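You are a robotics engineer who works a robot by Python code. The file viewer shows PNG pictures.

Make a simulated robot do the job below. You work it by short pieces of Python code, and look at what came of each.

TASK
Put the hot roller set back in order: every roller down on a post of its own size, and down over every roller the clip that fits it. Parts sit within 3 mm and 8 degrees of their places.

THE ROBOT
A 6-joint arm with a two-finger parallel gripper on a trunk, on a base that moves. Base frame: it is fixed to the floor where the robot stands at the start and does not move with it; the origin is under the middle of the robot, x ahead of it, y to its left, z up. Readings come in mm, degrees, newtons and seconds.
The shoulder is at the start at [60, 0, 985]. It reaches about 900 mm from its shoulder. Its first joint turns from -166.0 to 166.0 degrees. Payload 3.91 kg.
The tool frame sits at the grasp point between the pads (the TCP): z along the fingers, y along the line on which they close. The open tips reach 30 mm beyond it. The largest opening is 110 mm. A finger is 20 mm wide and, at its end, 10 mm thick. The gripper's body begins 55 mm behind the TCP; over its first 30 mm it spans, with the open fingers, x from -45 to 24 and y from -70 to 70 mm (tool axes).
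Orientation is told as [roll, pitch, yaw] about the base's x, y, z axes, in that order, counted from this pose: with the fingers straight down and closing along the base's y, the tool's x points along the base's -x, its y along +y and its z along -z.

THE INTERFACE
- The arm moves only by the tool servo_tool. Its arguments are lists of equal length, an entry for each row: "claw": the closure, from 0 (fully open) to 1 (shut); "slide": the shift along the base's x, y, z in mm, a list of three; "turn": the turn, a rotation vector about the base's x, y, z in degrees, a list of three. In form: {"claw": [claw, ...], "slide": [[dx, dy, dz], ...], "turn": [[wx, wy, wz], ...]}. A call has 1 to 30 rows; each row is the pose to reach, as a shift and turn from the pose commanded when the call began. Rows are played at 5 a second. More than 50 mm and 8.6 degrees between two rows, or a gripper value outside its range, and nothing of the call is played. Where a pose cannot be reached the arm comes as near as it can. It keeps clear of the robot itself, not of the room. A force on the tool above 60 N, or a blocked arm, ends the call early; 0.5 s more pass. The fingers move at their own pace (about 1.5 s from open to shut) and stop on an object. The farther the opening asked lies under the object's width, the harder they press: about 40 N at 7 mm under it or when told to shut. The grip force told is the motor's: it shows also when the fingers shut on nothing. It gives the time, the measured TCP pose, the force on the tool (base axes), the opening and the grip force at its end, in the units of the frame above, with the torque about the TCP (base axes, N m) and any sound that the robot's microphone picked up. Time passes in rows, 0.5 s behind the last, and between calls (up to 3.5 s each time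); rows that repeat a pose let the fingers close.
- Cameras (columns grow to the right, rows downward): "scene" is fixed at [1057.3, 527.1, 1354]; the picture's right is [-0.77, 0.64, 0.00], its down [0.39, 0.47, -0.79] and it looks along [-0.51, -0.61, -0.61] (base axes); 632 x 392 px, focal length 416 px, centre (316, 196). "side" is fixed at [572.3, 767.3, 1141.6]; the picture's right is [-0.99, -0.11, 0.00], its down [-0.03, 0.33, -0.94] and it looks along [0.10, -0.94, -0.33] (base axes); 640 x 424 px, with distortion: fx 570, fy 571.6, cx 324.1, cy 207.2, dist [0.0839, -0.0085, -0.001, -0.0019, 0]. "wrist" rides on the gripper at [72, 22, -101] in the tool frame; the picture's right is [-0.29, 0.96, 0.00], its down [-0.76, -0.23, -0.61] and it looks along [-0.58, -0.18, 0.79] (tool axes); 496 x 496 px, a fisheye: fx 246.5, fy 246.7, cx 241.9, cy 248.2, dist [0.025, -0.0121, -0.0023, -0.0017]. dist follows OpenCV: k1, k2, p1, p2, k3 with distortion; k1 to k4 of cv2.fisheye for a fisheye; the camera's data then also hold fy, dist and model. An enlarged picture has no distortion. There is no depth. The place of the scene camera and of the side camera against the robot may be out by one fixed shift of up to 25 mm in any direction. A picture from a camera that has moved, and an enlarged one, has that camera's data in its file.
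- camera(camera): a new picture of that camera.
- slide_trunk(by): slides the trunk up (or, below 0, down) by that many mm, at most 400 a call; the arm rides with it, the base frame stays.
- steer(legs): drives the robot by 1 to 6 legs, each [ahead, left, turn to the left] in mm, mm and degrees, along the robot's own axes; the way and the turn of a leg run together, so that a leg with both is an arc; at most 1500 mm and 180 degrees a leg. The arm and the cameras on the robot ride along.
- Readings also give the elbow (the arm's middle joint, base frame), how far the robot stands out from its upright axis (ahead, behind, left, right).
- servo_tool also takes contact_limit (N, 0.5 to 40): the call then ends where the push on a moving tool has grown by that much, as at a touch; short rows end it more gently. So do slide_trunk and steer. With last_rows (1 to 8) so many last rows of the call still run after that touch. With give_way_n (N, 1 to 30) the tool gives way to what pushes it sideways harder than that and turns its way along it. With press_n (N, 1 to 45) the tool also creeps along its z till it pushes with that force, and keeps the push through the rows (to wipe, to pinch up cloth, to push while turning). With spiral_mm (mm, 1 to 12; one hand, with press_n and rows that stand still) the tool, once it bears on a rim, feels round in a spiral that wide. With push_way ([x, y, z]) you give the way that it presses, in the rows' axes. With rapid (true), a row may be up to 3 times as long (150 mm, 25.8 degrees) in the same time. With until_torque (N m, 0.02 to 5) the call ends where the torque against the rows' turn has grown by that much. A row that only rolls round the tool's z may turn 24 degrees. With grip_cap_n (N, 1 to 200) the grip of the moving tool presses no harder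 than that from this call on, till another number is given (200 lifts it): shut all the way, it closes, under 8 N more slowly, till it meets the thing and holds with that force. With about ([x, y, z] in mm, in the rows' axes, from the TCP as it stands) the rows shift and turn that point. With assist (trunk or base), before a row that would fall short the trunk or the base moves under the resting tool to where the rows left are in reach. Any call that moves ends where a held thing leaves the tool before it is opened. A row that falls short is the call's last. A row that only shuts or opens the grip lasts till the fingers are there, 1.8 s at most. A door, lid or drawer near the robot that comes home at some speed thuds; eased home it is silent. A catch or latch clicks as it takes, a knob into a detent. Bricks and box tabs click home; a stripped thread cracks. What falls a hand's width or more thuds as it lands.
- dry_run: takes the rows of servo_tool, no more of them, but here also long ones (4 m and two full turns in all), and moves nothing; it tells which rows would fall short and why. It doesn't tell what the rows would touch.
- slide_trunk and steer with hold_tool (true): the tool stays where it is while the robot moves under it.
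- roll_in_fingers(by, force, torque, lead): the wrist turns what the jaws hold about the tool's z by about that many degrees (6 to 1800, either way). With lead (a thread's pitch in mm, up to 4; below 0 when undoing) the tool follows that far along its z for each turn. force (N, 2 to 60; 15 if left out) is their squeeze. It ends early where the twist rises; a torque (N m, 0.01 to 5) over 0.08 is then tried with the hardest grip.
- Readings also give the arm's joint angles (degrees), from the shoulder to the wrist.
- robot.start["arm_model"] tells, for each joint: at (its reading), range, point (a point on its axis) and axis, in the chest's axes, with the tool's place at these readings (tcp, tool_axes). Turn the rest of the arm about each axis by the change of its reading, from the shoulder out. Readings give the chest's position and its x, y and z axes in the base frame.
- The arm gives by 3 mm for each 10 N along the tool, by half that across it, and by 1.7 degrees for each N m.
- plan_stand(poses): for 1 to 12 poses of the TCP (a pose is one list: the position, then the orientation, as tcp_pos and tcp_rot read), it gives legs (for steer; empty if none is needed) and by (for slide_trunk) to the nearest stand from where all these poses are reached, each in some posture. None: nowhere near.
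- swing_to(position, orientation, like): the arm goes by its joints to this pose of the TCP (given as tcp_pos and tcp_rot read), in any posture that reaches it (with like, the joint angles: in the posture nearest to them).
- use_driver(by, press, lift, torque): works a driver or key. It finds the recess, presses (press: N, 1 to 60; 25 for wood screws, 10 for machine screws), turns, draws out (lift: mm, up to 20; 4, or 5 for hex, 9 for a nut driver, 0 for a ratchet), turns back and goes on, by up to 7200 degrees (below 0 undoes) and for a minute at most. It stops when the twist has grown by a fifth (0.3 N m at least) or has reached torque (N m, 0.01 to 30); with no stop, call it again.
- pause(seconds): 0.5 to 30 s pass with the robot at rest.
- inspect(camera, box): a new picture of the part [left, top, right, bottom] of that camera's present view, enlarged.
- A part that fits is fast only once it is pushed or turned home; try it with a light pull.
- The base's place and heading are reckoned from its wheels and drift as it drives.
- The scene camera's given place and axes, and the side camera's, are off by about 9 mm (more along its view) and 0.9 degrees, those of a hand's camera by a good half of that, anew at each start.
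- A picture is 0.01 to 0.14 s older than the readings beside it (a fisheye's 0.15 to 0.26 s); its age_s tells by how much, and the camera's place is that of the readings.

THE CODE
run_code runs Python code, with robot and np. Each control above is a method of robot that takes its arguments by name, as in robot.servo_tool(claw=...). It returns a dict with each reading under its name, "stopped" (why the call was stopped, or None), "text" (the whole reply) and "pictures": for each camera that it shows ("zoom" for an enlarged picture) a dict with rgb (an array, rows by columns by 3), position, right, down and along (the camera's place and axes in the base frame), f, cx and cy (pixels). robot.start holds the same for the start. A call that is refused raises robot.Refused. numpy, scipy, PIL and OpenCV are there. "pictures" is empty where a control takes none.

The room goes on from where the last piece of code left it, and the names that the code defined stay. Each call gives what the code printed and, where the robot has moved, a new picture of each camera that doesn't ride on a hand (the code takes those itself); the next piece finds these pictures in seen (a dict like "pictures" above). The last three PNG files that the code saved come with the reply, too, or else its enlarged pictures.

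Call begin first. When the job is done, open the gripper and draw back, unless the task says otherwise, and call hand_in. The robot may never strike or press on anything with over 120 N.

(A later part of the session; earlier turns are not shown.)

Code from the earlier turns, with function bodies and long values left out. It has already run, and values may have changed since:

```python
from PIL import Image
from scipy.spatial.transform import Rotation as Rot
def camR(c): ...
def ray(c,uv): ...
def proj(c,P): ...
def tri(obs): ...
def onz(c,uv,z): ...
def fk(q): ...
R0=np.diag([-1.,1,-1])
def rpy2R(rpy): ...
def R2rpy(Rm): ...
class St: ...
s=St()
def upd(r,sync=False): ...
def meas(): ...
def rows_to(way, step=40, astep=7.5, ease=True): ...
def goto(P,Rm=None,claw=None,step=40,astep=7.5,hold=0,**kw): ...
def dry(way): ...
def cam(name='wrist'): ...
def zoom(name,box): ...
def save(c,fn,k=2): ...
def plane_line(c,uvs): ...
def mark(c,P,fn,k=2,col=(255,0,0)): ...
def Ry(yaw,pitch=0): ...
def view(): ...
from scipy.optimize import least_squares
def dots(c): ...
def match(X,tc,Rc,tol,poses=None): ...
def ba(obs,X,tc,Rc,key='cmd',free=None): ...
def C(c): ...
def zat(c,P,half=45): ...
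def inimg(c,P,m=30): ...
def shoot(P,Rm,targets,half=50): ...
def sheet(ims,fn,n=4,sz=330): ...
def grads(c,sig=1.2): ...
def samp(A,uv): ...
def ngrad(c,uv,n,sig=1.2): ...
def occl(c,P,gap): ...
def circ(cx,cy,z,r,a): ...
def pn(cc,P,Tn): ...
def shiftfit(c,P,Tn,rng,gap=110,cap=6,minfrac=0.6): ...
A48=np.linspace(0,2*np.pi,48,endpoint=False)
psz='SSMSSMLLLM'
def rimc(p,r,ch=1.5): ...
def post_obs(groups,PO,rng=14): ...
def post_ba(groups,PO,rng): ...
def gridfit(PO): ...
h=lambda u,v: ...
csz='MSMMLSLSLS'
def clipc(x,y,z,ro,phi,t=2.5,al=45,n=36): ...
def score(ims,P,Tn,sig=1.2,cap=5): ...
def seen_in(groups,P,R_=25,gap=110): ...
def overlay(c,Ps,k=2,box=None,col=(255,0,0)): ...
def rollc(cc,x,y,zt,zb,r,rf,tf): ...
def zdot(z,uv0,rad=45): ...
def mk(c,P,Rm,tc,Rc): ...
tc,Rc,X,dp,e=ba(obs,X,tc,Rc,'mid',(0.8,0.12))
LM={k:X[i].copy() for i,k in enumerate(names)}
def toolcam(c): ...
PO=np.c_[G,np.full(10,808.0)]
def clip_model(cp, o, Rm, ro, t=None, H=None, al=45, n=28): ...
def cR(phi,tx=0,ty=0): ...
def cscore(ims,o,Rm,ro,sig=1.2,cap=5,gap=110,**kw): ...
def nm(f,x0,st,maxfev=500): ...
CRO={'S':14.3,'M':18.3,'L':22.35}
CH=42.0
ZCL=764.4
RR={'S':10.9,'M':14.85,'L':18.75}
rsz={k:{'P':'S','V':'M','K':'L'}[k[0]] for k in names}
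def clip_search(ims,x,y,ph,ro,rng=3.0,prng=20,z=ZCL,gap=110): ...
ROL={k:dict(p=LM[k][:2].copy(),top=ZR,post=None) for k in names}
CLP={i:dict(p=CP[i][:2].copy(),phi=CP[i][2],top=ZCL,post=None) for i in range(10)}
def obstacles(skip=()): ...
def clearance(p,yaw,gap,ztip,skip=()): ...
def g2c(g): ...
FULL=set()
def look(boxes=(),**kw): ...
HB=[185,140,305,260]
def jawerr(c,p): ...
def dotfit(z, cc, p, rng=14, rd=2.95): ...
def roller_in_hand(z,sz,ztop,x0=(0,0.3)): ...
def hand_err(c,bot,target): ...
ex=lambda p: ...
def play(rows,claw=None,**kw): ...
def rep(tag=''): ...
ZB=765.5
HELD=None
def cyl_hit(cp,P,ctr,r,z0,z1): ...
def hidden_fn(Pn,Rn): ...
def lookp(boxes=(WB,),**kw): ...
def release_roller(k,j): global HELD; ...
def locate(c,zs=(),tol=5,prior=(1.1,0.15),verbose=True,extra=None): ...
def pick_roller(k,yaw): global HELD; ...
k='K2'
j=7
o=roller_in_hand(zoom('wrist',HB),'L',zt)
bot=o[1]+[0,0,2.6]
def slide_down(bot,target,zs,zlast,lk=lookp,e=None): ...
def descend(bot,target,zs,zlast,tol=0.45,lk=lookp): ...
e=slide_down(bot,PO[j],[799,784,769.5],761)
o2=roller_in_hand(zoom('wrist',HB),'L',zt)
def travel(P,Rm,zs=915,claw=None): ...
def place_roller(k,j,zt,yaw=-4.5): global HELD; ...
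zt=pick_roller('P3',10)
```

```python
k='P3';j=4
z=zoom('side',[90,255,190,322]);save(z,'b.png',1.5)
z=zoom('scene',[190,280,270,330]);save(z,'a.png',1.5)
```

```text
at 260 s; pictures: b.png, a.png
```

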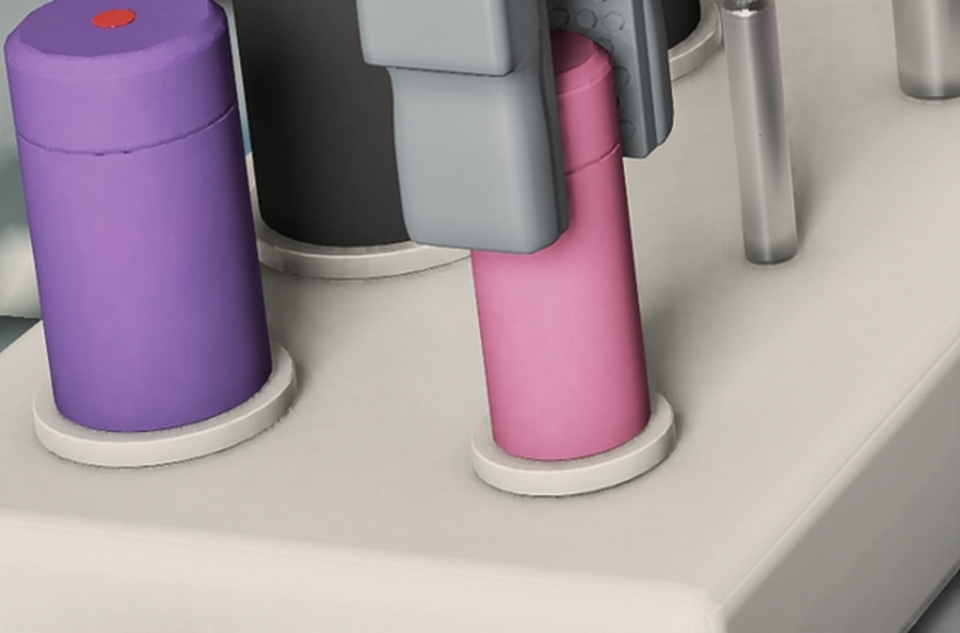

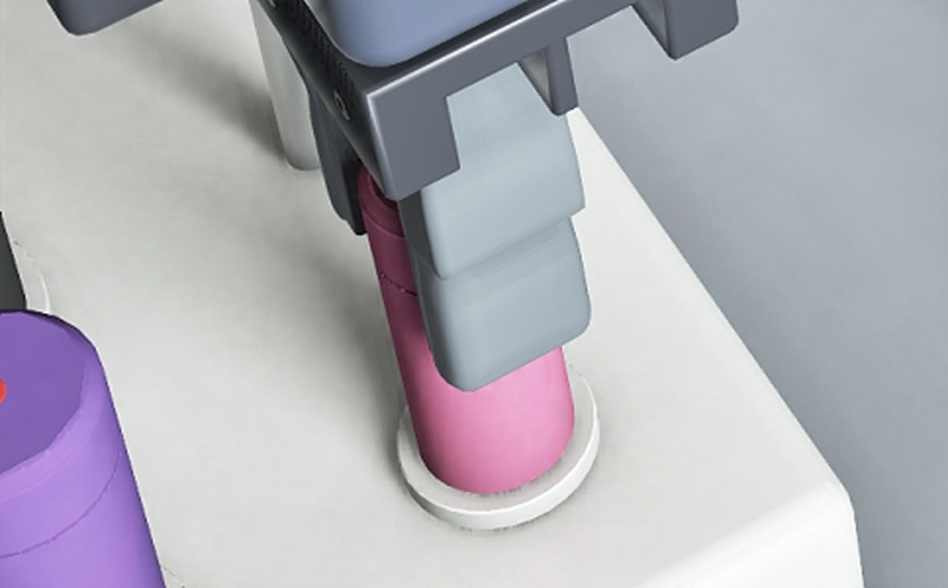

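```python
release_roller('P3',4)
_pick=pick_roller
def pick_roller2(k,yaw):
    global HELD
    zt=_pick(k,yaw);z=zoom('wrist',HB);o=roller_in_hand(z,rsz[k],zt)
    zt2=zt+0.65*(o[0][1]-0.45)/0.245;assert abs(zt2-zt)<3.5;o=roller_in_hand(z,rsz[k],zt2);print('  refined',o[:3])
    HELD=(o[1][:2],RR[rsz[k]]+3.5,zt2,zt2+60.6);return zt2
WB2=[300,130,470,300];WB3=[30,170,200,340]
zt=pick_roller2('P4',0);place_roller('P4',3,zt)
zt=pick_roller2('V2',-10);place_roller('V2',2,zt)
```

```text
clear t=263 pos [876.3 118.3 879.4] err [-0.1   1.52 -1.29] rot [0.0, 0.2, -4.4] F [-0.4, -0.8, -0.7] gap 30.3 gf 0.0 
  loc P2,V3,K3,K2,p3* d [-0.84  0.96 -3.65] [ 0.11  0.09 -0.01] chi 0.74  dot off the post by [ 0.13 -0.05] 13.3
pick P4 clearance (70.5, 'c7')
  loc P4* d [-0.47 -0.99  0.03] [-0.01  0.    0.  ] chi 0.03  jaw err [0.13 0.69]
  loc P4* d [-0.75  0.14  0.35] [-0.  0. -0.] chi 0.02  jaw err [ 0.28 -1.13]
  loc P4* d [-1.24  1.09 -0.11] [0. 0. 0.] chi 0.06  jaw err [ 0.5  -0.95]
  loc P4* d [-1.    1.16  0.04] [0. 0. 0.] chi 0.03  jaw err [-0.24 -0.06]
  closed t=272 pos [641.  126.2 792.4] err [-1.03  1.53  0.93] rot [-0.2, -0.1, -0.1] F [0.7, -0.4, 1.1] gap 21.3 gf 11.9 
  lifted t=274 pos [642.1 125.3 816.7] err [0.07 0.63 0.23] rot [-0.2, -0.1, -0.1] F [-0.7, 0.1, -0.1] gap 21.3 gf 12.2 
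  in hand (array([0.08, 0.49, 8.6 ]), array([ 0.17,  0.45, 66.6 ]), (np.float64(7.0), np.float64(7.9)))
  refined (array([-0.01,  0.47,  8.72]), array([ 0.13,  0.4 , 66.72]), (np.float64(7.0), np.float64(8.0)))
place P4 3 clearance (19.2, 'P3')
  in hand (array([1.3 , 0.98, 8.72]), array([ 0.65,  0.46, 66.72]), (np.float64(7.2), np.float64(8.8)))
  loc P2,V3,K3,V1,P3*,p2* d [-0.36  0.61 -1.22] [ 0.06 -0.22 -0.01] chi 1.09  err [  0.62  -0.67 814.27]
  loc P2,V3,K3,V1,P3*,p2* d [-0.99  0.08 -1.46] [-0.08  0.17  0.1 ] chi 0.99  err [  1.03   0.53 811.77]
  loc P2,V3,K3,V1,P3*,p2* d [-0.59  0.4  -1.96] [0.24 0.21 0.03] chi 1.12  err [ -0.27  -0.47 811.27]
  loc P2,V3,K3,V1,P3*,p2* d [-0.99 -0.23 -0.82] [-0.03  0.02  0.04] chi 0.85  err [  0.22   0.89 812.4 ]
  loc P2,V3,K3,V1,P3*,p2* d [-1.62 -0.17 -0.48] [-0.03  0.08  0.04] chi 1.09  err [  0.7   -0.06 812.74]
  loc P2,V3,K3,V1,P3*,p2* d [-1.56  0.58 -0.55] [-0.01  0.05  0.05] chi 0.95  err [ -0.1   -0.77 812.68]
  loc P2,V3,K3,V1,P3*,p2* d [-1.41  1.05 -0.69] [-0.02  0.08  0.06] chi 0.92  err [ -0.12  -0.46 812.54]
  loc P2,V3,K3,V1,P3*,p2* d [-1.17  0.26  0.26] [0.07 0.03 0.02] chi 0.72  err [ -0.45   0.28 810.17] F [0.1, 0.3, -0.4] STOP
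  loc P2,V3,K3,V1,P3*,p2* d [-0.92  0.37 -1.08] [0.05 0.05 0.02] chi 0.99  nudged [ -0.23  -0.08 809.13] F [-0.8, 0.0, 0.2]
  loc P2,V3,K3,V1,P3*,p2* d [-1.3   0.8  -0.56] [0.04 0.03 0.04] chi 1.00  err [  0.36  -0.42 799.52] F [-0.3, -0.7, 0.6] 
  loc P2,P3*,p2* d [-2.05  0.87  0.76] [ 0.06 -0.04  0.04] chi 0.89  err [  0.67  -0.1  785.31] F [0.0, 0.4, -1.4] 
  loc P2,P3*,p2* d [-2.33  0.71  0.08] [ 0.06 -0.06  0.04] chi 0.60  err [  0.24   0.09 768.83] F [-1.8, 0.5, 0.1] 
  seat t=293 pos [871.3  54.4 837.6] err [-0.81  1.7  -0.  ] rot [0.0, 0.0, -4.4] F [-1.7, 0.6, 0.0] gap 21.3 gf 11.9 STOP
  loc P2,P3*,p2* d [-2.35  0.74 -0.12] [ 0.06 -0.06  0.05] chi 0.82  err [  0.25   0.06 768.17]
  seat t=294 pos [871.3  54.4 837.6] err [-0.81  1.7  -0.  ] rot [0.0, 0.0, -4.4] F [-1.1, 0.9, -0.5] gap 21.3 gf 11.7 STOP
  loc P2,P3*,p2* d [-2.37  0.71 -0.16] [ 0.06 -0.07  0.05] chi 0.82  err [  0.26   0.09 768.13]
  seat t=295 pos [871.3  54.4 837.6] err [-0.81  1.7  -0.  ] rot [0.0, 0.0, -4.4] F [-1.7, 0.6, -0.2] gap 21.3 gf 11.8 STOP
  loc P2,P3*,p2* d [-2.35  0.71 -0.16] [ 0.06 -0.06  0.05] chi 0.79  err [  0.25   0.1  768.12]
  in hand (array([1.13, 0.99, 8.72]), array([ 1.28,  0.61, 66.72]), (np.float64(7.1), np.float64(9.6)))
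Traceback (most recent call last):
  File "code42", line 10, in <module>
    zt=pick_roller2('P4',0);place_roller('P4',3,zt)
                            ~~~~~~~~~~~~^^^^^^^^^^^
  File "code40", line 23, in place_roller
    o2=roller_in_hand(zoom('wrist',HB),sz,zt);print('  in hand',o2[:3]);assert abs(e[2]-ZB)<1.8 and np.linalg.norm(o2[0]-o[0])<1.2
                                                                               ^^^^^^^^^^^^^^^^^^^^^^^^^^^^^^^^^^^^^^^^^^^^^^^^^^^
AssertionError
at 295 s; pictures: scene, side, after.png, hand.png
```

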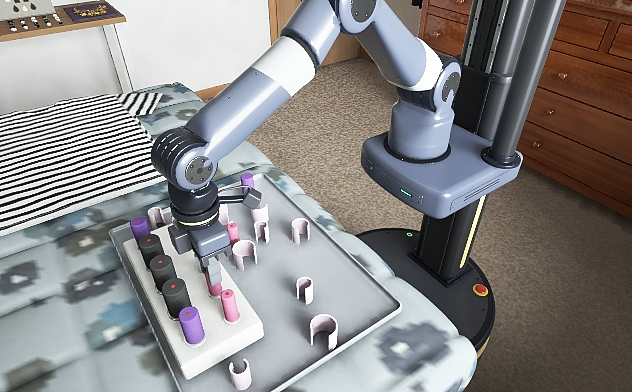

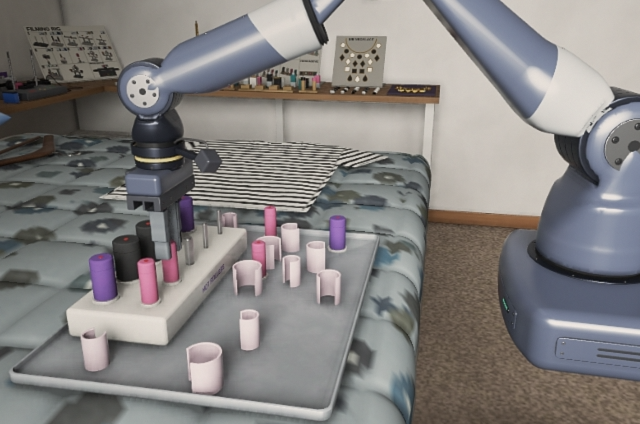

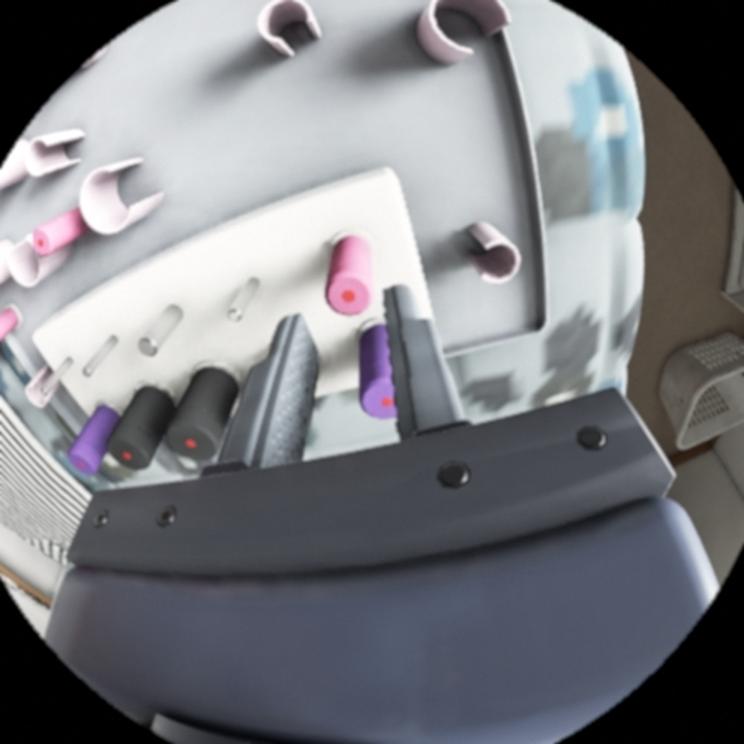

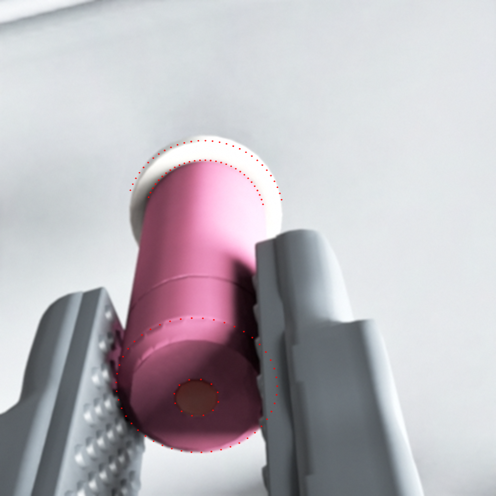

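```python
z=zoom('side',[125,235,215,295]);save(z,'b.png',1.5)
z=zoom('scene',[180,260,260,310]);save(z,'a.png',1.5)
```

```text
at 295 s; pictures: b.png, a.png
```

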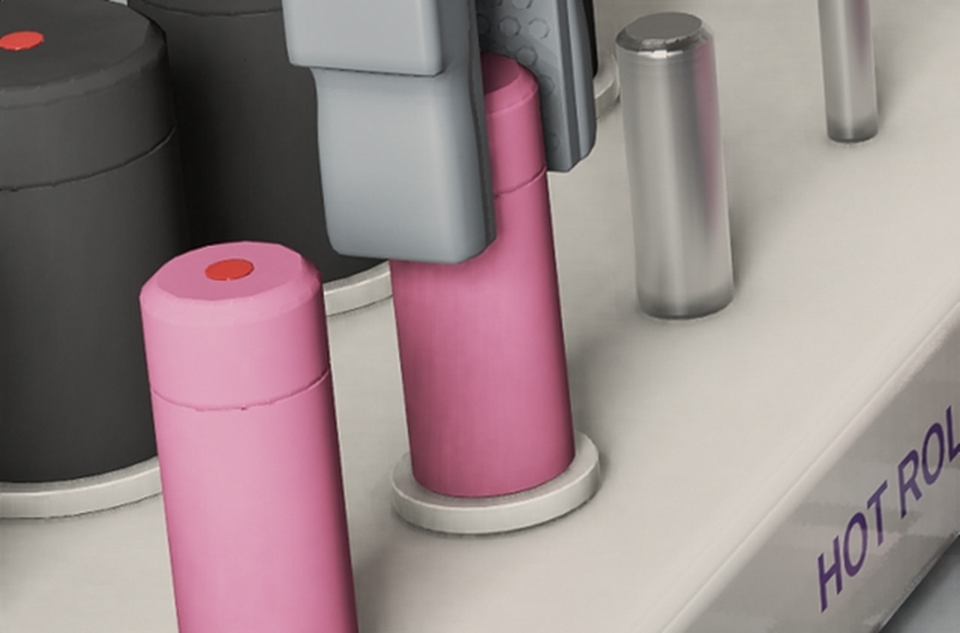

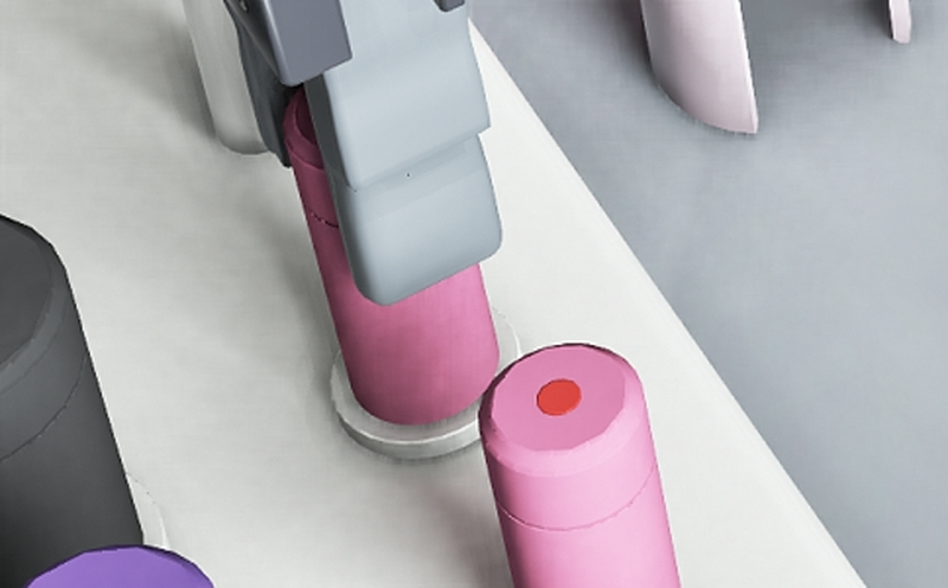

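```python
release_roller('P4',3)
def rehand(sz,zt):
    z=zoom('wrist',HB);o=roller_in_hand(z,sz,zt);dz=(o[0][1]-0.45)/0.245
    if abs(dz)>0.8: assert abs(dz)<5;zt+=dz;o=roller_in_hand(z,sz,zt);print('  slid in the fingers by',round(dz,1))
    print('  in hand',o[:3]);return zt,o
def place_roller(k,j,zt,yaw=-4.5):
    global HELD
    sz=rsz[k];assert sz==psz[j] and j not in FULL;Rp=Ry(yaw)
    cl=clearance(PO[j,:2],yaw,2*RR[sz]+9,803,[k,'post%d'%j]);print('place',k,j,'clearance',cl);assert cl[0]>3
    bot=np.r_[HELD[0],HELD[3]]
    travel(np.r_[PO[j,:2],817]-Rp@bot,Rp,925)
    zt,o=rehand(sz,zt);assert np.linalg.norm((o[1]-bot)[:2])<1.2
    bot=o[1]+[0,0,2.6];HELD=(o[1][:2],RR[sz]+3.5,zt,zt+60.6)
    e=descend(bot,PO[j],[812,799,784,769.5],761)
    zt2,o2=rehand(sz,zt);assert abs(e[2]-(zt2-zt)-ZB)<1.8
    release_roller(k,j)
zt=pick_roller2('V2',-10);place_roller('V2',2,zt)
```

```text
clear t=298 pos [871.8  52.  882.4] err [-0.31 -0.7  -0.2 ] rot [0.0, 0.1, -4.4] F [-0.3, 0.1, 0.0] gap 30.3 gf 0.0 
  loc P2,V3,K3,V1,P3*,p2* d [-0.77  0.29 -2.78] [0.05 0.15 0.06] chi 1.01  dot off the post by [-0.05 -0.15] 13.3
pick V2 clearance (40.2, 'c0')
  loc V2* d [-0.42 -0.53 -0.23] [-0.01  0.01  0.  ] chi 0.05  jaw err [0.05 0.35]
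  loc V2* d [ 1.22 -0.31  1.04] [-0. -0.  0.] chi 0.08  jaw err [-1.64 -0.22]
  loc V2* d [0.58 0.86 0.12] [ 0. -0.  0.] chi 0.02  jaw err [ 0.64 -1.18]
  loc V2* d [-1.06  0.94 -0.85] [0. 0. 0.] chi 0.05  jaw err [ 1.64 -0.1 ]
  loc V2* d [-1.72  0.73 -1.11] [0. 0. 0.] chi 0.08  jaw err [0.66 0.22]
  closed t=309 pos [ 650.7 -193.   791.8] err [-0.05  1.16  0.07] rot [-0.1, 0.1, -9.8] F [1.0, -0.4, 1.3] gap 29.7 gf 11.7 
  lifted t=310 pos [ 650.6 -194.1  817.2] err [-0.15  0.06  0.47] rot [0.0, 0.1, -9.8] F [-0.6, 0.0, -0.4] gap 29.7 gf 12.2 
  in hand (array([0.5 , 0.66, 7.54]), array([ 0.42,  0.55, 65.54]), (np.float64(15.9), np.float64(9.5)))
  refined (array([0.19, 0.51, 8.04]), array([ 0.31,  0.51, 66.04]), (np.float64(15.9), np.float64(9.4)))
place V2 2 clearance (15.1, 'P4')
  in hand (array([0.16, 0.48, 8.04]), array([ 0.3 ,  0.53, 66.04]), (np.float64(15.2), np.float64(10.4)))
  loc P1,P2,V3,K1,V1,P3,P4*,p0*,p1* d [-1.72  0.38 -1.17] [ 0.06  0.02 -0.04] chi 1.58  err [  1.73  -0.59 815.83]
  loc P1,P2,V3,K1,V1,P3,P4*,p1* d [-0.89  0.93 -0.62] [ 0.08  0.05 -0.02] chi 1.18  err [ -0.8   -0.58 812.55]
  loc P1,P2,V3,K1,V1,P3,P4*,p1* d [-0.26  0.31 -0.91] [ 0.08  0.03 -0.03] chi 1.03  err [ -0.66   0.63 812.27]
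  loc P1,P2,V3,K1,V1,P3,P4*,p1* d [-0.22 -0.04 -1.02] [ 0.09  0.03 -0.03] chi 0.96  err [ -0.03   0.35 812.16]
  loc P1,P2,V3,K1,V1,P3,P4*,p1* d [-0.79  0.59 -0.32] [-0.01 -0.02 -0.12] chi 0.72  err [  0.4   -0.45 799.69] F [1.9, -2.1, -0.5] 
  loc P1,P2,P3,P4*,p1* d [-1.36  0.81 -0.38] [ 0.06 -0.04 -0.07] chi 0.50  err [  0.54  -0.35 783.95] F [1.7, -1.2, 0.6] 
  loc P2,P3,P4*,p1* d [-1.89  1.19  0.37] [ 0.01 -0.07 -0.08] chi 0.58  err [  0.49  -0.33 770.25] F [2.7, -1.2, -0.4] 
  seat t=324 pos [864.7 -10.7 834.7] err [-1.33  0.72 -0.1 ] rot [0.2, 0.2, -4.7] F [-0.6, 1.1, 0.9] gap 29.7 gf 12.2 STOP
  loc P2,P3,P4*,p1* d [-1.42  0.63 -0.27] [ 0.04 -0.08 -0.11] chi 0.56  err [  0.06   0.3  765.89]
  in hand (array([0.17, 0.51, 8.04]), array([ 0.26,  0.49, 66.04]), (np.float64(15.3), np.float64(11.7)))
  clear t=327 pos [864.5 -10.6 879. ] err [-1.53  0.82 -0.8 ] rot [-0.2, -0.2, -4.7] F [0.1, -0.2, 0.2] gap 38.6 gf 0.0 
  loc P1,P2,V3,K2,K1,V1,P3,P4*,p1* d [-0.96  0.71 -1.56] [ 0.02 -0.03 -0.1 ] chi 0.96  dot off the post by [ 0.38 -0.15] 16.6
at 327 s; pictures: scene, side, hand.png, after.png
```

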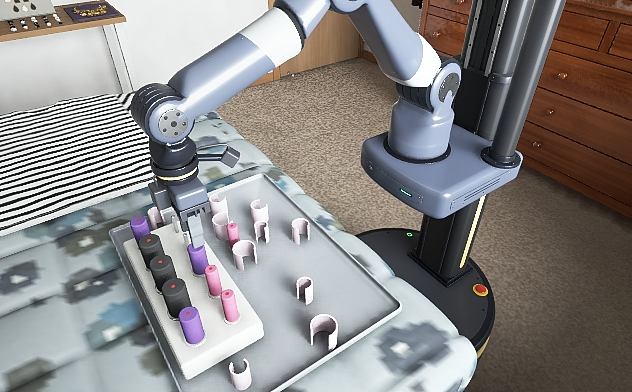

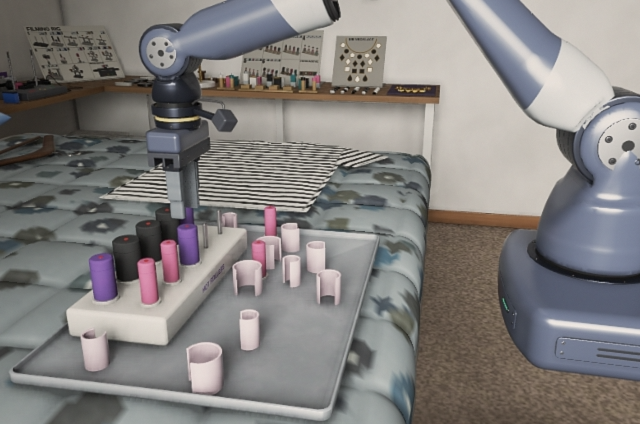

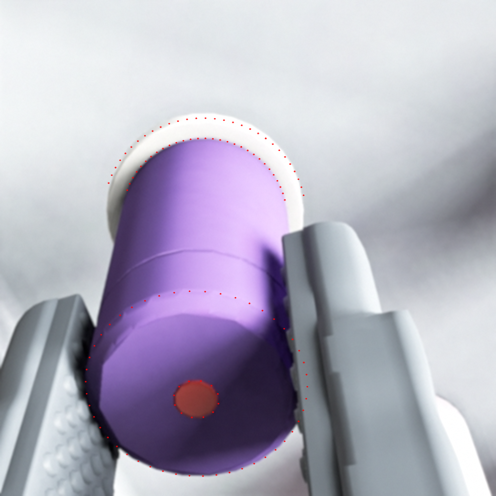

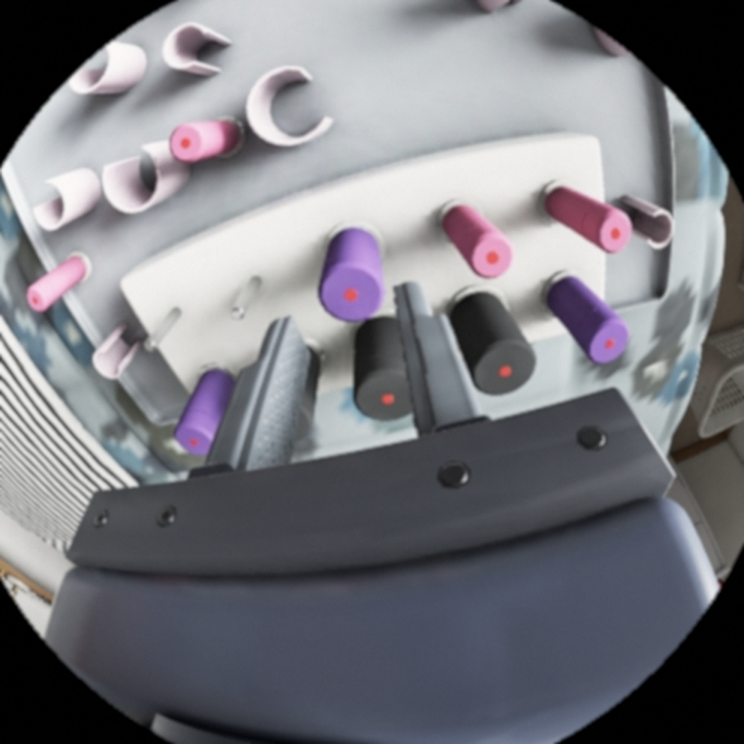

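```python
print([(y,)+clearance(ROL['P2']['p'],y,36,760,['P2']) for y in(-100,-90,-80,-70,60,70,80,90)])
zt=pick_roller2('P2',70);place_roller('P2',0,zt)
zt=pick_roller2('P1',-25);place_roller('P1',1,zt)
```

```text
[(-100, 15.7, 'c1'), (-90, 14.4, 'c1'), (-80, 14.9, 'c1'), (-70, 13.3, 'c4'), (60, 14.2, 'c4'), (70, 16.1, 'c1'), (80, 15.7, 'c1'), (90, 14.4, 'c1')]
pick P2 clearance (16.2, 'c1')
  loc V3,P2* d [-0.98 -0.17 -0.3 ] [ 0.02  0.01 -0.07] chi 0.10  jaw err [ 1.15 -0.26]
  loc P2* d [-1.09  1.53 -0.17] [ 0.  0. -0.] chi 0.05  jaw err [ 0.11 -1.69]
  loc P2* d [-1.49  2.01  0.75] [0. 0. 0.] chi 0.08  jaw err [ 0.4  -0.47]
  closed t=337 pos [767.7 -63.6 792.7] err [-0.75  0.42  0.9 ] rot [0.0, -0.1, 70.1] F [-0.4, 0.4, 1.0] gap 21.5 gf 12.0 
  lifted t=338 pos [768.2 -64.  816.3] err [-0.25  0.02 -0.5 ] rot [0.0, -0.1, 70.1] F [-1.1, 1.1, -0.6] gap 21.5 gf 12.8 
  in hand (array([-1.55,  0.15,  9.52]), array([-0.87,  0.18, 67.52]), (np.float64(12.1), np.float64(11.1)))
  refined (array([-1.05,  0.36,  8.73]), array([-0.61,  0.27, 66.73]), (np.float64(12.0), np.float64(11.0)))
place P2 0 clearance (33.2, 'post1')
  in hand (array([-1.03,  0.37,  8.73]), array([-0.68,  0.17, 66.73]), (np.float64(6.6), np.float64(8.6)))
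  loc P1,K3,K2,K1,P4,V2,p1* d [-0.43 -1.26 -1.32] [-0.19  0.04  0.17] chi 1.28  err [  0.24   1.54 815.68]
  loc P1,K3,K2,K1,P4,V2,p1* d [-0.59 -1.4  -1.3 ] [ 0.04 -0.06  0.13] chi 1.28  err [  0.23  -0.02 812.02]
  loc P1,K3,K2,K1,P4,V2,p1* d [-1.36 -0.77 -0.51] [-0.09 -0.11  0.13] chi 1.33  err [  0.72  -0.35 806.67] F [-0.1, 0.2, 0.6] STOP
  loc P1,K3,K2,K1,P4,V2,p1* d [-2.02 -0.43 -0.8 ] [-0.07 -0.08  0.14] chi 1.30  nudged [  0.69  -0.37 806.68] F [0.2, -0.8, -0.4]
  loc P1,K3,K2,K1,P4,V2,p1* d [-1.62 -0.16 -0.38] [-0.14  0.01  0.12] chi 1.10  err [ -0.23  -0.19 799.41] F [-0.8, -0.8, -0.3] 
  loc P1,K1,P4,V2,p1* d [-1.21  0.23 -0.92] [-0.13  0.    0.07] chi 0.75  err [ -0.26  -0.66 783.46] F [-0.8, -1.8, 0.4] 
  loc P1,K1,V2,p1* d [-1.73  0.34 -0.77] [ 0.   -0.    0.15] chi 0.60  err [  0.39  -0.32 769.65] F [1.4, -0.5, -0.4] 
  seat t=354 pos [ 854.4 -137.8  835.4] err [-0.68  0.07 -0.03] rot [0.2, 0.1, -4.4] F [-0.3, 0.1, -0.6] gap 21.5 gf 12.4 STOP
  loc P1,K1,V2,p1* d [-1.48 -0.12 -1.19] [ 0.01 -0.01  0.12] chi 0.45  err [  0.     0.28 764.91]
  in hand (array([-0.98,  0.4 ,  8.73]), array([-0.79,  0.16, 66.73]), (np.float64(6.8), np.float64(9.4)))
  clear t=357 pos [ 854.  -137.1  882. ] err [-1.08  0.77  1.57] rot [0.2, 0.1, -4.4] F [0.1, -0.4, -0.5] gap 30.4 gf 0.0 
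  loc P1,K3,K2,K1,P4,V2,p1* d [-0.88  0.04 -0.53] [ 0.13 -0.01  0.15] chi 1.38  dot off the post by [-0.2  -0.18] 12.9
pick P1 clearance (36.1, 'c3')
  loc P2,P1* d [-1.62  0.73 -1.25] [ 0.01  0.02 -0.01] chi 0.06  jaw err [ 1.21 -0.87]
  loc P1* d [-1.36 -0.61  0.37] [-0.  0.  0.] chi 0.04  jaw err [-0.27  1.34]
  loc P1* d [-2.05 -0.83  0.01] [0. 0. 0.] chi 0.07  jaw err [0.69 0.21]
  closed t=365 pos [ 784.2 -234.   794. ] err [-0.93 -1.4   1.25] rot [-0.3, -0.2, -25.0] F [0.0, -0.1, -0.1] gap 21.3 gf 12.4 
  lifted t=366 pos [ 784.4 -231.5  819. ] err [-0.73  1.1   1.25] rot [0.0, 0.0, -24.9] F [-0.5, -1.0, -0.5] gap 21.3 gf 11.9 
  in hand (array([-0.88,  0.36,  9.73]), array([-0.59,  0.22, 67.73]), (np.float64(10.8), np.float64(6.9)))
  refined (array([-0.72,  0.41,  9.5 ]), array([-0.54,  0.2 , 67.5 ]), (np.float64(10.8), np.float64(6.9)))
place P1 1 clearance (15.2, 'V2')
  in hand (array([-0.71,  0.37,  9.5 ]), array([-0.44,  0.15, 67.5 ]), (np.float64(6.8), np.float64(8.5)))
  loc K2,K1,V1,P3,P4,P2,V2* d [-2.17  0.81  0.48] [-0.01  0.03 -0.02] chi 0.81  err [  2.36  -0.88 817.48]
  loc K2,K1,V1,P3,P4,V2*,P2* d [-1.6  -0.    0.14] [0.03 0.03 0.01] chi 0.72  err [ -0.5    0.76 811.66]
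  loc K2,K1,V1,P3,P4,V2*,P2* d [-1.24 -0.49 -0.42] [0.04 0.03 0.05] chi 0.84  err [ -0.36   0.47 811.1 ]
  loc K2,K1,V1,P3,P4,V2*,P2* d [-1.02  0.13 -0.35] [0.02 0.02 0.03] chi 0.93  err [ -0.24  -0.59 811.17]
  loc K2,K1,V1,P3,P4,V2*,P2* d [-1.46 -0.54  0.67] [0.03 0.03 0.01] chi 0.89  err [  0.45   0.66 812.19]
  loc K2,K1,V1,P3,P4,V2*,P2* d [-1.59 -0.35  0.36] [0.04 0.05 0.04] chi 0.78  err [  0.09  -0.2  811.88]
  loc K2,K1,V1,P3,P4,V2*,P2* d [-0.51 -0.26 -0.1 ] [ 0.03  0.07 -0.01] chi 0.91  err [ -0.93  -0.09 807.01] F [-0.4, -0.5, 0.7] STOP
  loc K2,K1,V1,P3,P4,V2*,P2* d [-0.68  0.42 -0.35] [0.02 0.04 0.03] chi 0.82  nudged [  0.01  -0.66 807.06] F [0.3, -1.0, 0.5]
  loc K2,K1,V1,P3,P4,V2*,P2* d [-0.77  0.2  -0.22] [0.01 0.06 0.01] chi 0.93  err [  0.05   0.18 799.13] F [0.3, 0.8, 0.2] 
  loc V1,P3,P4,V2*,P2* d [-0.93  0.66 -0.19] [-0.05 -0.    0.02] chi 0.98  err [  0.15  -0.33 784.03] F [0.6, -1.3, -0.1] 
  loc V1,P4,V2*,P2* d [-0.94  0.01 -0.17] [ 0.01 -0.02 -0.09] chi 0.28  err [ -0.01   0.52 769.52] F [0.5, 0.6, -0.7] 
  seat t=382 pos [858.3 -72.8 836.6] err [-1.49  1.33  0.08] rot [0.1, -0.2, -4.4] F [1.7, -0.2, -0.9] gap 21.3 gf 11.7 STOP
  loc V1,P4,V2*,P2* d [-1.31  0.55 -1.31] [-0.08  0.03 -0.06] chi 0.28  err [  0.29  -0.1  765.11]
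  in hand (array([-0.68,  0.43,  9.5 ]), array([-0.51,  0.14, 67.5 ]), (np.float64(6.5), np.float64(9.6)))
  clear t=386 pos [858.3 -74.1 879.5] err [-1.49  0.03 -2.02] rot [0.1, -0.2, -4.4] F [0.0, -1.1, -0.6] gap 30.2 gf 0.0 
  loc K2,K1,V1,P3,P4,V2*,P2* d [-1.39  0.22 -4.22] [-0.04  0.08  0.03] chi 0.73  dot off the post by [-0.06  0.17] 13.0
at 386 s; pictures: scene, side, hand.png, after.png
```

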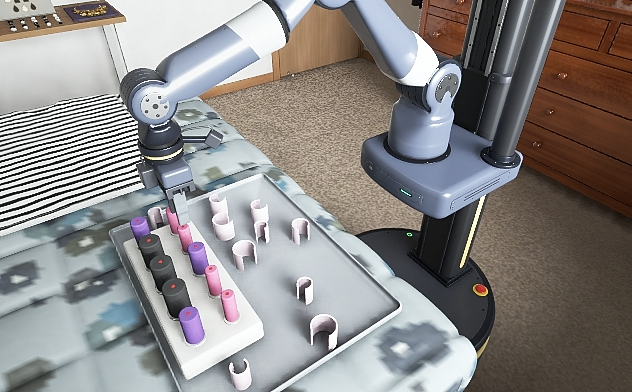

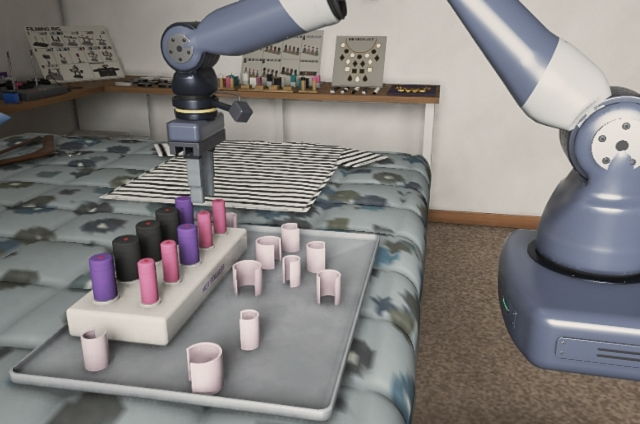

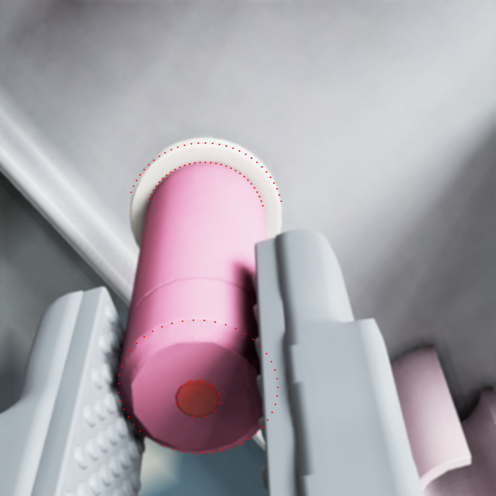

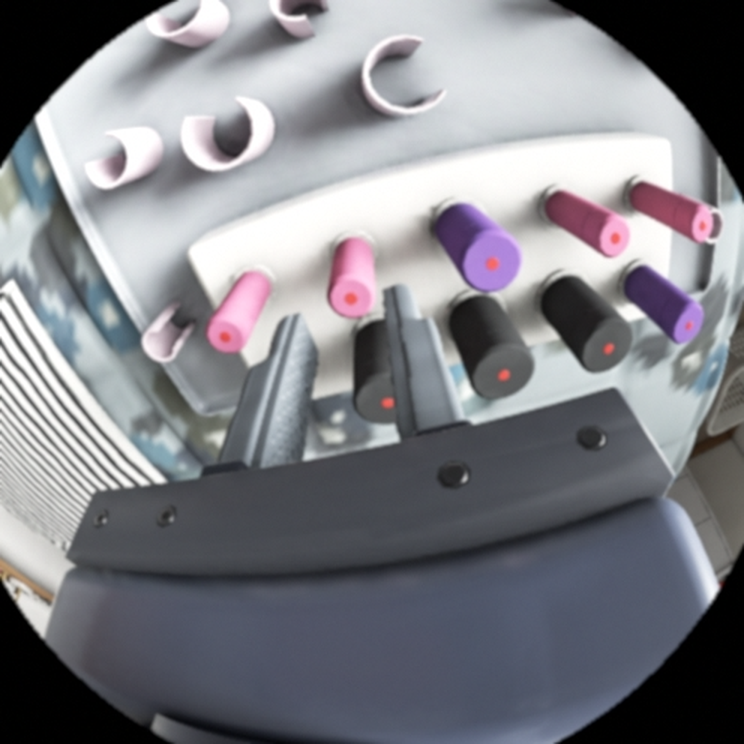

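```python
SV=[];errs=[]
for P,Rm in [([840,-90,900],Ry(0)),([840,80,900],Ry(0)),([900,0,905],Ry(-4.5)),([900,-40,905],Ry(-50)),([900,80,905],Ry(-85)),([900,20,905],Ry(40)),([890,-110,905],Ry(80)),([860,-10,940],Ry(0))]:
    travel(P,Rm,900,0.0);c=cam();c['cmd']=(s.P.copy(),s.R.copy());c['gap']=s.r['finger_gap'];locate(c,verbose=False);errs.append(np.r_[c['tcp'][0]-s.P,c['pose'][0]-s.P,np.degrees(Rot.from_matrix(c['pose'][1]@s.R.T).as_rotvec())])
    ob=[]
    for k,p in LM.items():
        if inimg(c,p,22) and not occl(c,circ(*p,4,A48[::8])[0],110).any() and np.hypot(*(proj(C(c),p)[0]-[242,248]))<215:
            z=zat(c,p,42);u,sc=dotfit(z,C(z),p,10)
            if sc>6: ob.append((z,k,u))
    SV.append((c,ob));print(len(ob),end=' ')
print(np.array(errs),np.mean(errs,0))
ks=list(LM);XX=np.array([LM[k] for k in ks])
def f(x):
    Xp=x[:30].reshape(10,3);d=x[30:].reshape(-1,6);o=[]
    for (c,ob),dd in zip(SV,d):
        ps=(c['pose'][0]+dd[:3],Rot.from_rotvec(np.radians(dd[3:])).as_matrix()@c['pose'][1])
        o+=[(proj(mk(z,*ps,tc,Rc),Xp[ks.index(k)])[0]-u)/0.5 for z,k,u in ob]
    return np.concatenate(o+[(d/[1,1,1,.15,.15,.15]).ravel(),(Xp-XX).mean(0)/0.02])
r=least_squares(f,np.r_[XX.ravel(),np.zeros(6*len(SV))],loss='soft_l1');Xp=r.x[:30].reshape(10,3);n=sum(len(ob) for c,ob in SV)
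print('rms px',np.sqrt((r.fun[:2*n]**2).mean())*.5)
for k,p in zip(ks,Xp): print(k,ROL[k]['post'],p,'off post',p[:2]-PO[ROL[k]['post'],:2],'vs old',p-LM[k])
```

```text
5 5 9 7 5 7 5 8 [[-0.2   1.   -0.8  -0.85  0.98 -1.68  0.    0.16  0.19]
 [-0.1   0.5   0.6  -1.01  1.06  0.19 -0.09  0.26  0.03]
 [ 0.1  -1.1   0.5   0.69  0.06 -0.9   0.04  0.05 -0.05]
 [ 1.3   1.3  -1.5  -0.2   0.48 -1.55 -0.03  0.11  0.22]
 [-0.4   2.4  -2.1  -1.93  1.94 -1.8  -0.06  0.09  0.08]
 [-1.1   1.6   0.9  -0.87  1.78 -0.68 -0.    0.08  0.18]
 [-0.5   1.   -0.9  -0.35  1.12 -0.81 -0.12  0.04  0.13]
 [-1.    0.4   0.3  -0.13 -0.17 -0.1  -0.15  0.03 -0.05]] [-0.24  0.89 -0.38 -0.58  0.91 -0.92 -0.05  0.1   0.09]
rms px 0.09509434034095718
V3 5 [ 918.33 -142.97  826.24] off post [ 0.34 -0.46] vs old [-0.24 -0.11  0.24]
K3 6 [922.99 -78.86 826.06] off post [-0.08 -0.19] vs old [ 0.02 -0.19  0.06]
K2 7 [928.28 -15.23 825.87] off post [ 0.14 -0.41] vs old [ 0.12 -0.17 -0.13]
K1 8 [933.91  48.96 825.89] off post [ 0.7  -0.06] vs old [ 0.29 -0.08 -0.11]
V1 9 [938.87 113.19 825.85] off post [0.59 0.32] vs old [-0.06  0.29 -0.15]
P3 4 [874.66 117.96 825.93] off post [0.12 0.03] vs old [-0.01  0.07 -0.07]
P4 3 [869.38  54.12 825.95] off post [-0.09  0.03] vs old [-0.03  0.18 -0.05]
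V2 2 [864.74  -9.9  825.94] off post [ 0.34 -0.14] vs old [-0.03  0.01 -0.06]
P2 0 [ 854.06 -137.61  826.23] off post [-0.19 -0.16] vs old [0.01 0.02 0.23]
P1 1 [859.2  -73.47 826.04] off post [-0.12  0.13] vs old [-0.05 -0.03  0.04]
at 404 s; pictures: scene, side, 863_zoom.png, 864_zoom.png, 865_zoom.png
```

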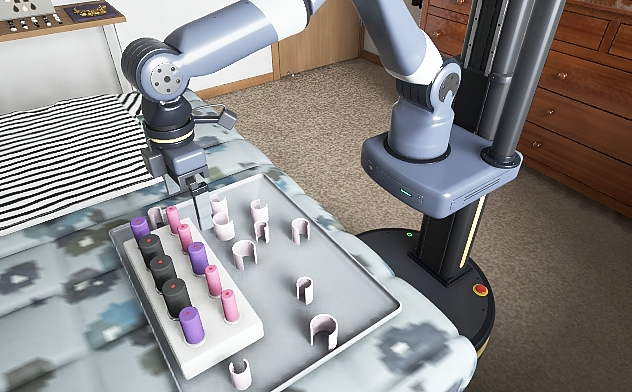

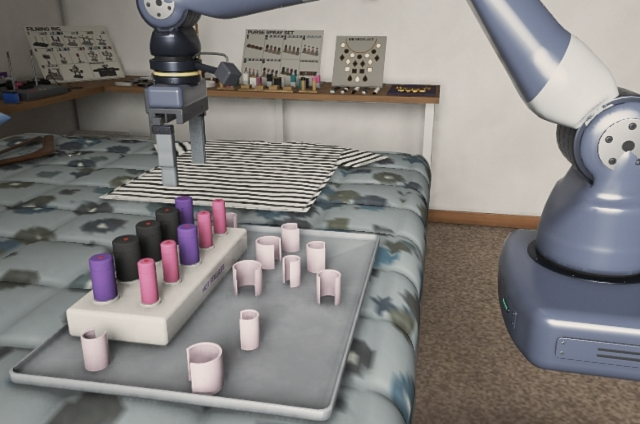

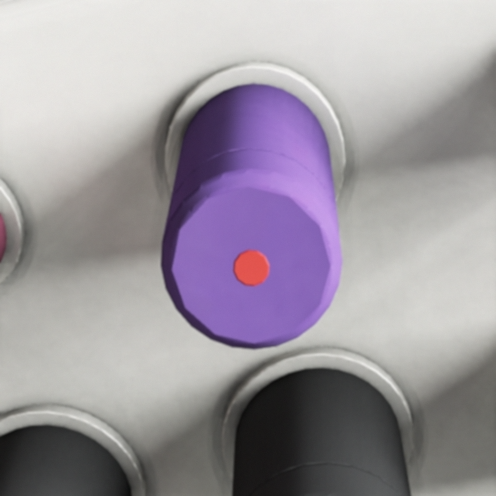

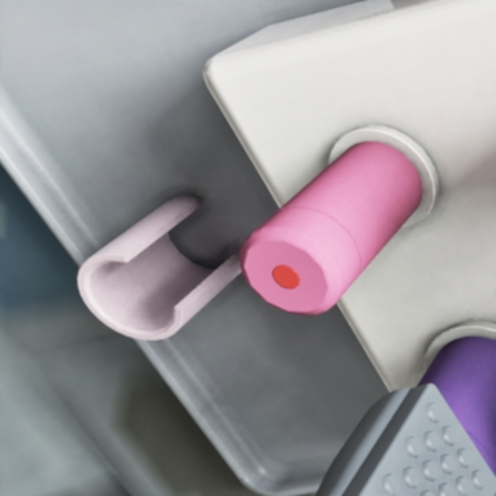

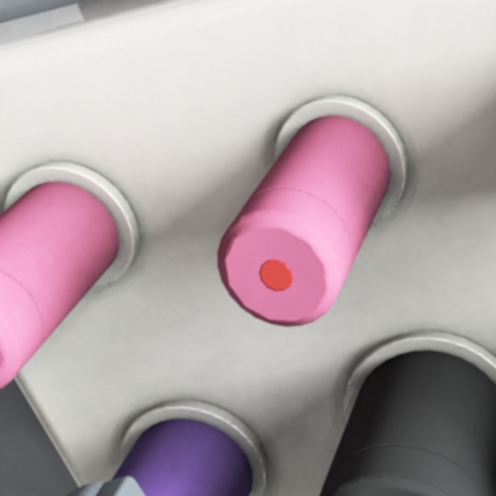

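```python
for k,p in zip(ks,Xp): LM[k]=p.copy();ROL[k]['p']=p[:2].copy()
s.P=s.P+[-0.4,0.9,-0.7]
AT={v['post']:k for k,v in ROL.items()}
CB=[178,140,308,270]
def wrap(a): return (a+180)%360-180
def clip_on_tray(i,rng=3.0,prng=5):
    c=look([CB]);z=c['zs'][0];v,sc=clip_search([(z,C(z))],*CLP[i]['p'],CLP[i]['phi'],CRO[csz[i]],rng,prng,gap=c['gap'])
    im=overlay(z,clip_model(C(z)['position'],np.r_[v[:2],ZCL],cR(v[2]),CRO[csz[i]])[0],k=1.5)
    print('  clip',v,'vs map',v-np.r_[CLP[i]['p'],CLP[i]['phi']],round(sc,2));return c,v,sc,im
def clip_in_hand(z,sz,v0,free=False):
    # upright hand frame: X=-x_tool, Y=y_tool, Z=-z_tool; v=(X,Y,Z of the top rim, phi, tx, ty)
    zz=dict(z);zz['pose']=(np.zeros(3),R0);cc=C(zz);ro=CRO[sz];gap=2*ro-1;ims=[(zz,cc)]
    w,sc=clip_search(ims,v0[0],v0[1],v0[3],ro,2.0,10,z=v0[2],gap=gap)
    f=lambda v:-cscore(ims,v[:3],cR(*v[3:6]),ro,gap=gap)+0.02*((v[2]-v0[2])/1.0)**2+0.03*((v[1]-0.45)/0.3)**2+0.03*(v[4]/0.3)**2+0.01*(v[5]/1.0)**2
    best=None
    for dz in (0,-1.5,1.5):
        st=np.r_[w[0]-dz*0.5,w[1]+dz*0.2,v0[2]+dz,w[2],0,0]
        r=nm(f,st,[.25,.2,.5,1.5,.3,.6],350)
        if best is None or r.fun<best.fun: best=r
    v=best.x;Rm=cR(*v[3:6]);botU=v[:3]-Rm[:,2]*CH
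    im=overlay(zz,clip_model(cc['position'],v[:3],Rm,ro)[0],k=1.5)
    print('  in hand',v,'bottom',R0@botU,'score %.2f'%cscore(ims,v[:3],Rm,ro,gap=gap));return v,R0@botU,im
def body_clear(p,yaw,ztcp,skip=()):
    Rm=Ry(yaw);best=(99,None)
    for nme,q,r,top in obstacles(skip):
        l=np.r_[q-p[:2],0]@Rm;d=np.hypot(max(l[0]-24,-45-l[0],0),max(abs(l[1])-70,0))-r;d=np.hypot(max(d,0),max(ztcp+55-top,0))
        if d<best[0]: best=(round(float(d),1),nme)
    return best
YAW={i:(wrap(CLP[i]['phi']-180) if abs(wrap(CLP[i]['phi']-180))<100 else CLP[i]['phi']) for i in range(10)}
for i in range(10): print(i,csz[i],round(YAW[i],1),clearance(CLP[i]['p'],YAW[i],2*CRO[csz[i]]+12,746,['c%d'%i]),body_clear(CLP[i]['p'],YAW[i],776.4))
i=0;p=CLP[i]['p'];gap=2*CRO[csz[i]]+12
travel(np.r_[p,808],Ry(YAW[i]),890,g2c(gap));rep()
c,v,sc,im=clip_on_tray(i);Image.fromarray(im).save('a.png');e=jawerr(c,v);print(e)
```

```text
0 M 7.4 (18.9, 'c1') (67.0, 'c0')
1 S 43.2 (24.5, 'c4') (58.5, 'P1')
2 M -92.0 (30.4, 'c1') (67.0, 'c1')
3 M 16.7 (17.9, 'c4') (67.0, 'c3')
4 L -9.7 (10.5, 'c3') (33.9, 'P1')
5 S -79.6 (58.2, 'V3') (38.5, 'V3')
6 L -88.6 (14.6, 'c1') (8.2, 'V2')
7 S 11.2 (35.0, 'c8') (67.0, 'c7')
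8 L 27.1 (47.0, 'c7') (64.8, 'P3')
9 S 70.9 (48.8, 'V1') (33.8, 'V1')
   t=408 pos [ 674.9 -105.6  808.2] err [-1.12 -1.26  0.2 ] rot [0.0, 0.1, 7.4] F [-0.4, 0.7, 0.0] gap 53.0 gf 0.1 
  loc  d [-0.56 -0.63  0.1 ] [0. 0. 0.] chi 0.00  clip [ 677.   -104.38 -171.51] vs map [ 0.99 -0.04  1.09] 4.26
[1.3  0.26]
at 408 s; pictures: scene, side, a.png
```

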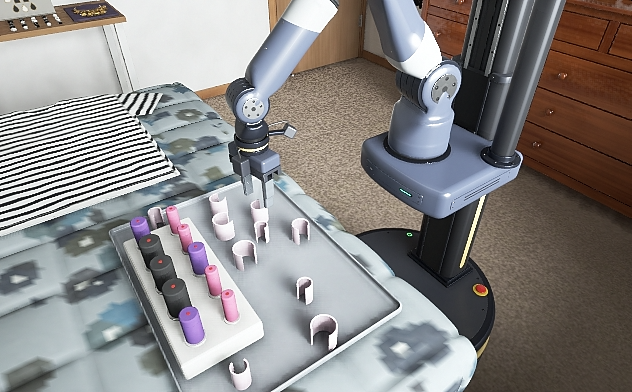

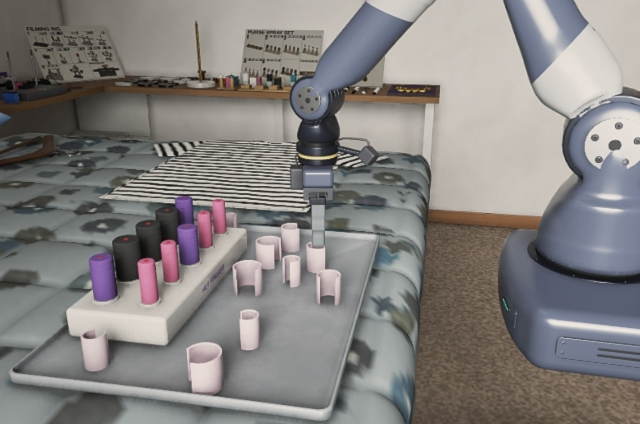

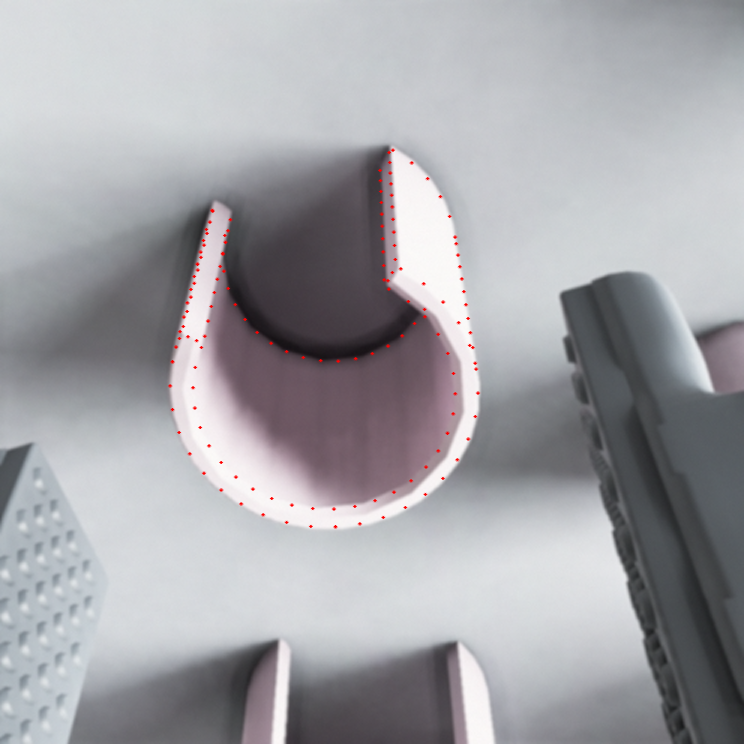

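```python
def clip_grab(i,c,v):
    global HELD
    sz=csz[i];e=jawerr(c,v);assert np.linalg.norm(e)<5
    goto(np.r_[s.P[:2]+e,s.P[2]+776.4-c['pose'][0][2]],step=10,hold=2,contact_limit=5);assert not s.r['stopped']
    for it in range(4):
        c,v,sc,im=clip_on_tray(i);e=jawerr(c,v);el=np.r_[e,0]@s.R;print('  jaw err',el[:2]);assert sc>2.8
        if (abs(el[0])<1.3 and abs(el[1])<0.6) or it==3: break
        goto(s.P+np.r_[e*0.85,0],hold=1)
    P,Rm=c['pose'];q=R0@((np.r_[v[:2],ZCL]-P)@Rm);ph=wrap(v[2]-R2rpy(Rm)[2])
    play([(s.P,s.R)]*4,claw=1.0,grip_cap_n=14);rep('closed');assert abs(s.r['finger_gap']-2*CRO[sz])<2.5
    goto(s.P+[0,0,28],step=8,hold=2);rep('lifted');assert not s.r['stopped']
    print('  expected',q,ph)
    v,bot,im=clip_in_hand(zoom('wrist',CB),sz,np.r_[q[0],0.45,q[2],ph,0,0]);Image.fromarray(im).save('hand.png')
    HELD=(bot[:2],CRO[sz],-v[2],bot[2]);return v,bot
v,bot=clip_grab(i,c,v)
```

```text
loc  d [0.39 0.39 0.15] [0. 0. 0.] chi 0.00  clip [ 677.72 -104.14 -171.34] vs map [1.7  0.2  1.27] 4.06
  jaw err [ 0.37 -0.71]
  loc  d [-0.14  0.06 -0.15] [0. 0. 0.] chi 0.00  clip [ 676.37 -103.78 -171.78] vs map [0.35 0.56 0.82] 4.12
  jaw err [0.76 0.69]
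  loc  d [-0.49 -0.29  0.75] [0. 0. 0.] chi 0.00  clip [ 676.51 -104.66 -171.58] vs map [ 0.49 -0.32  1.03] 3.95
  jaw err [-0.3  -0.49]
  closed t=414 pos [ 675.  -104.5  777.5] err [-1.37 -0.27  1.2 ] rot [0.0, -0.2, 7.5] F [-0.4, -0.2, 0.2] gap 36.1 gf 11.9 
  lifted t=415 pos [ 675.7 -104.4  803.2] err [-0.67 -0.17 -1.1 ] rot [0.0, -0.2, 7.5] F [0.1, -0.9, 0.1] gap 36.1 gf 11.7 
  expected [  0.6   -0.2  -12.65] -179.07562912470036
  in hand [   0.96    0.61  -11.56 -180.58    0.26    0.3 ] bottom [-0.74  0.8  53.56] score 3.62
at 415 s; pictures: scene, side, hand.png
```

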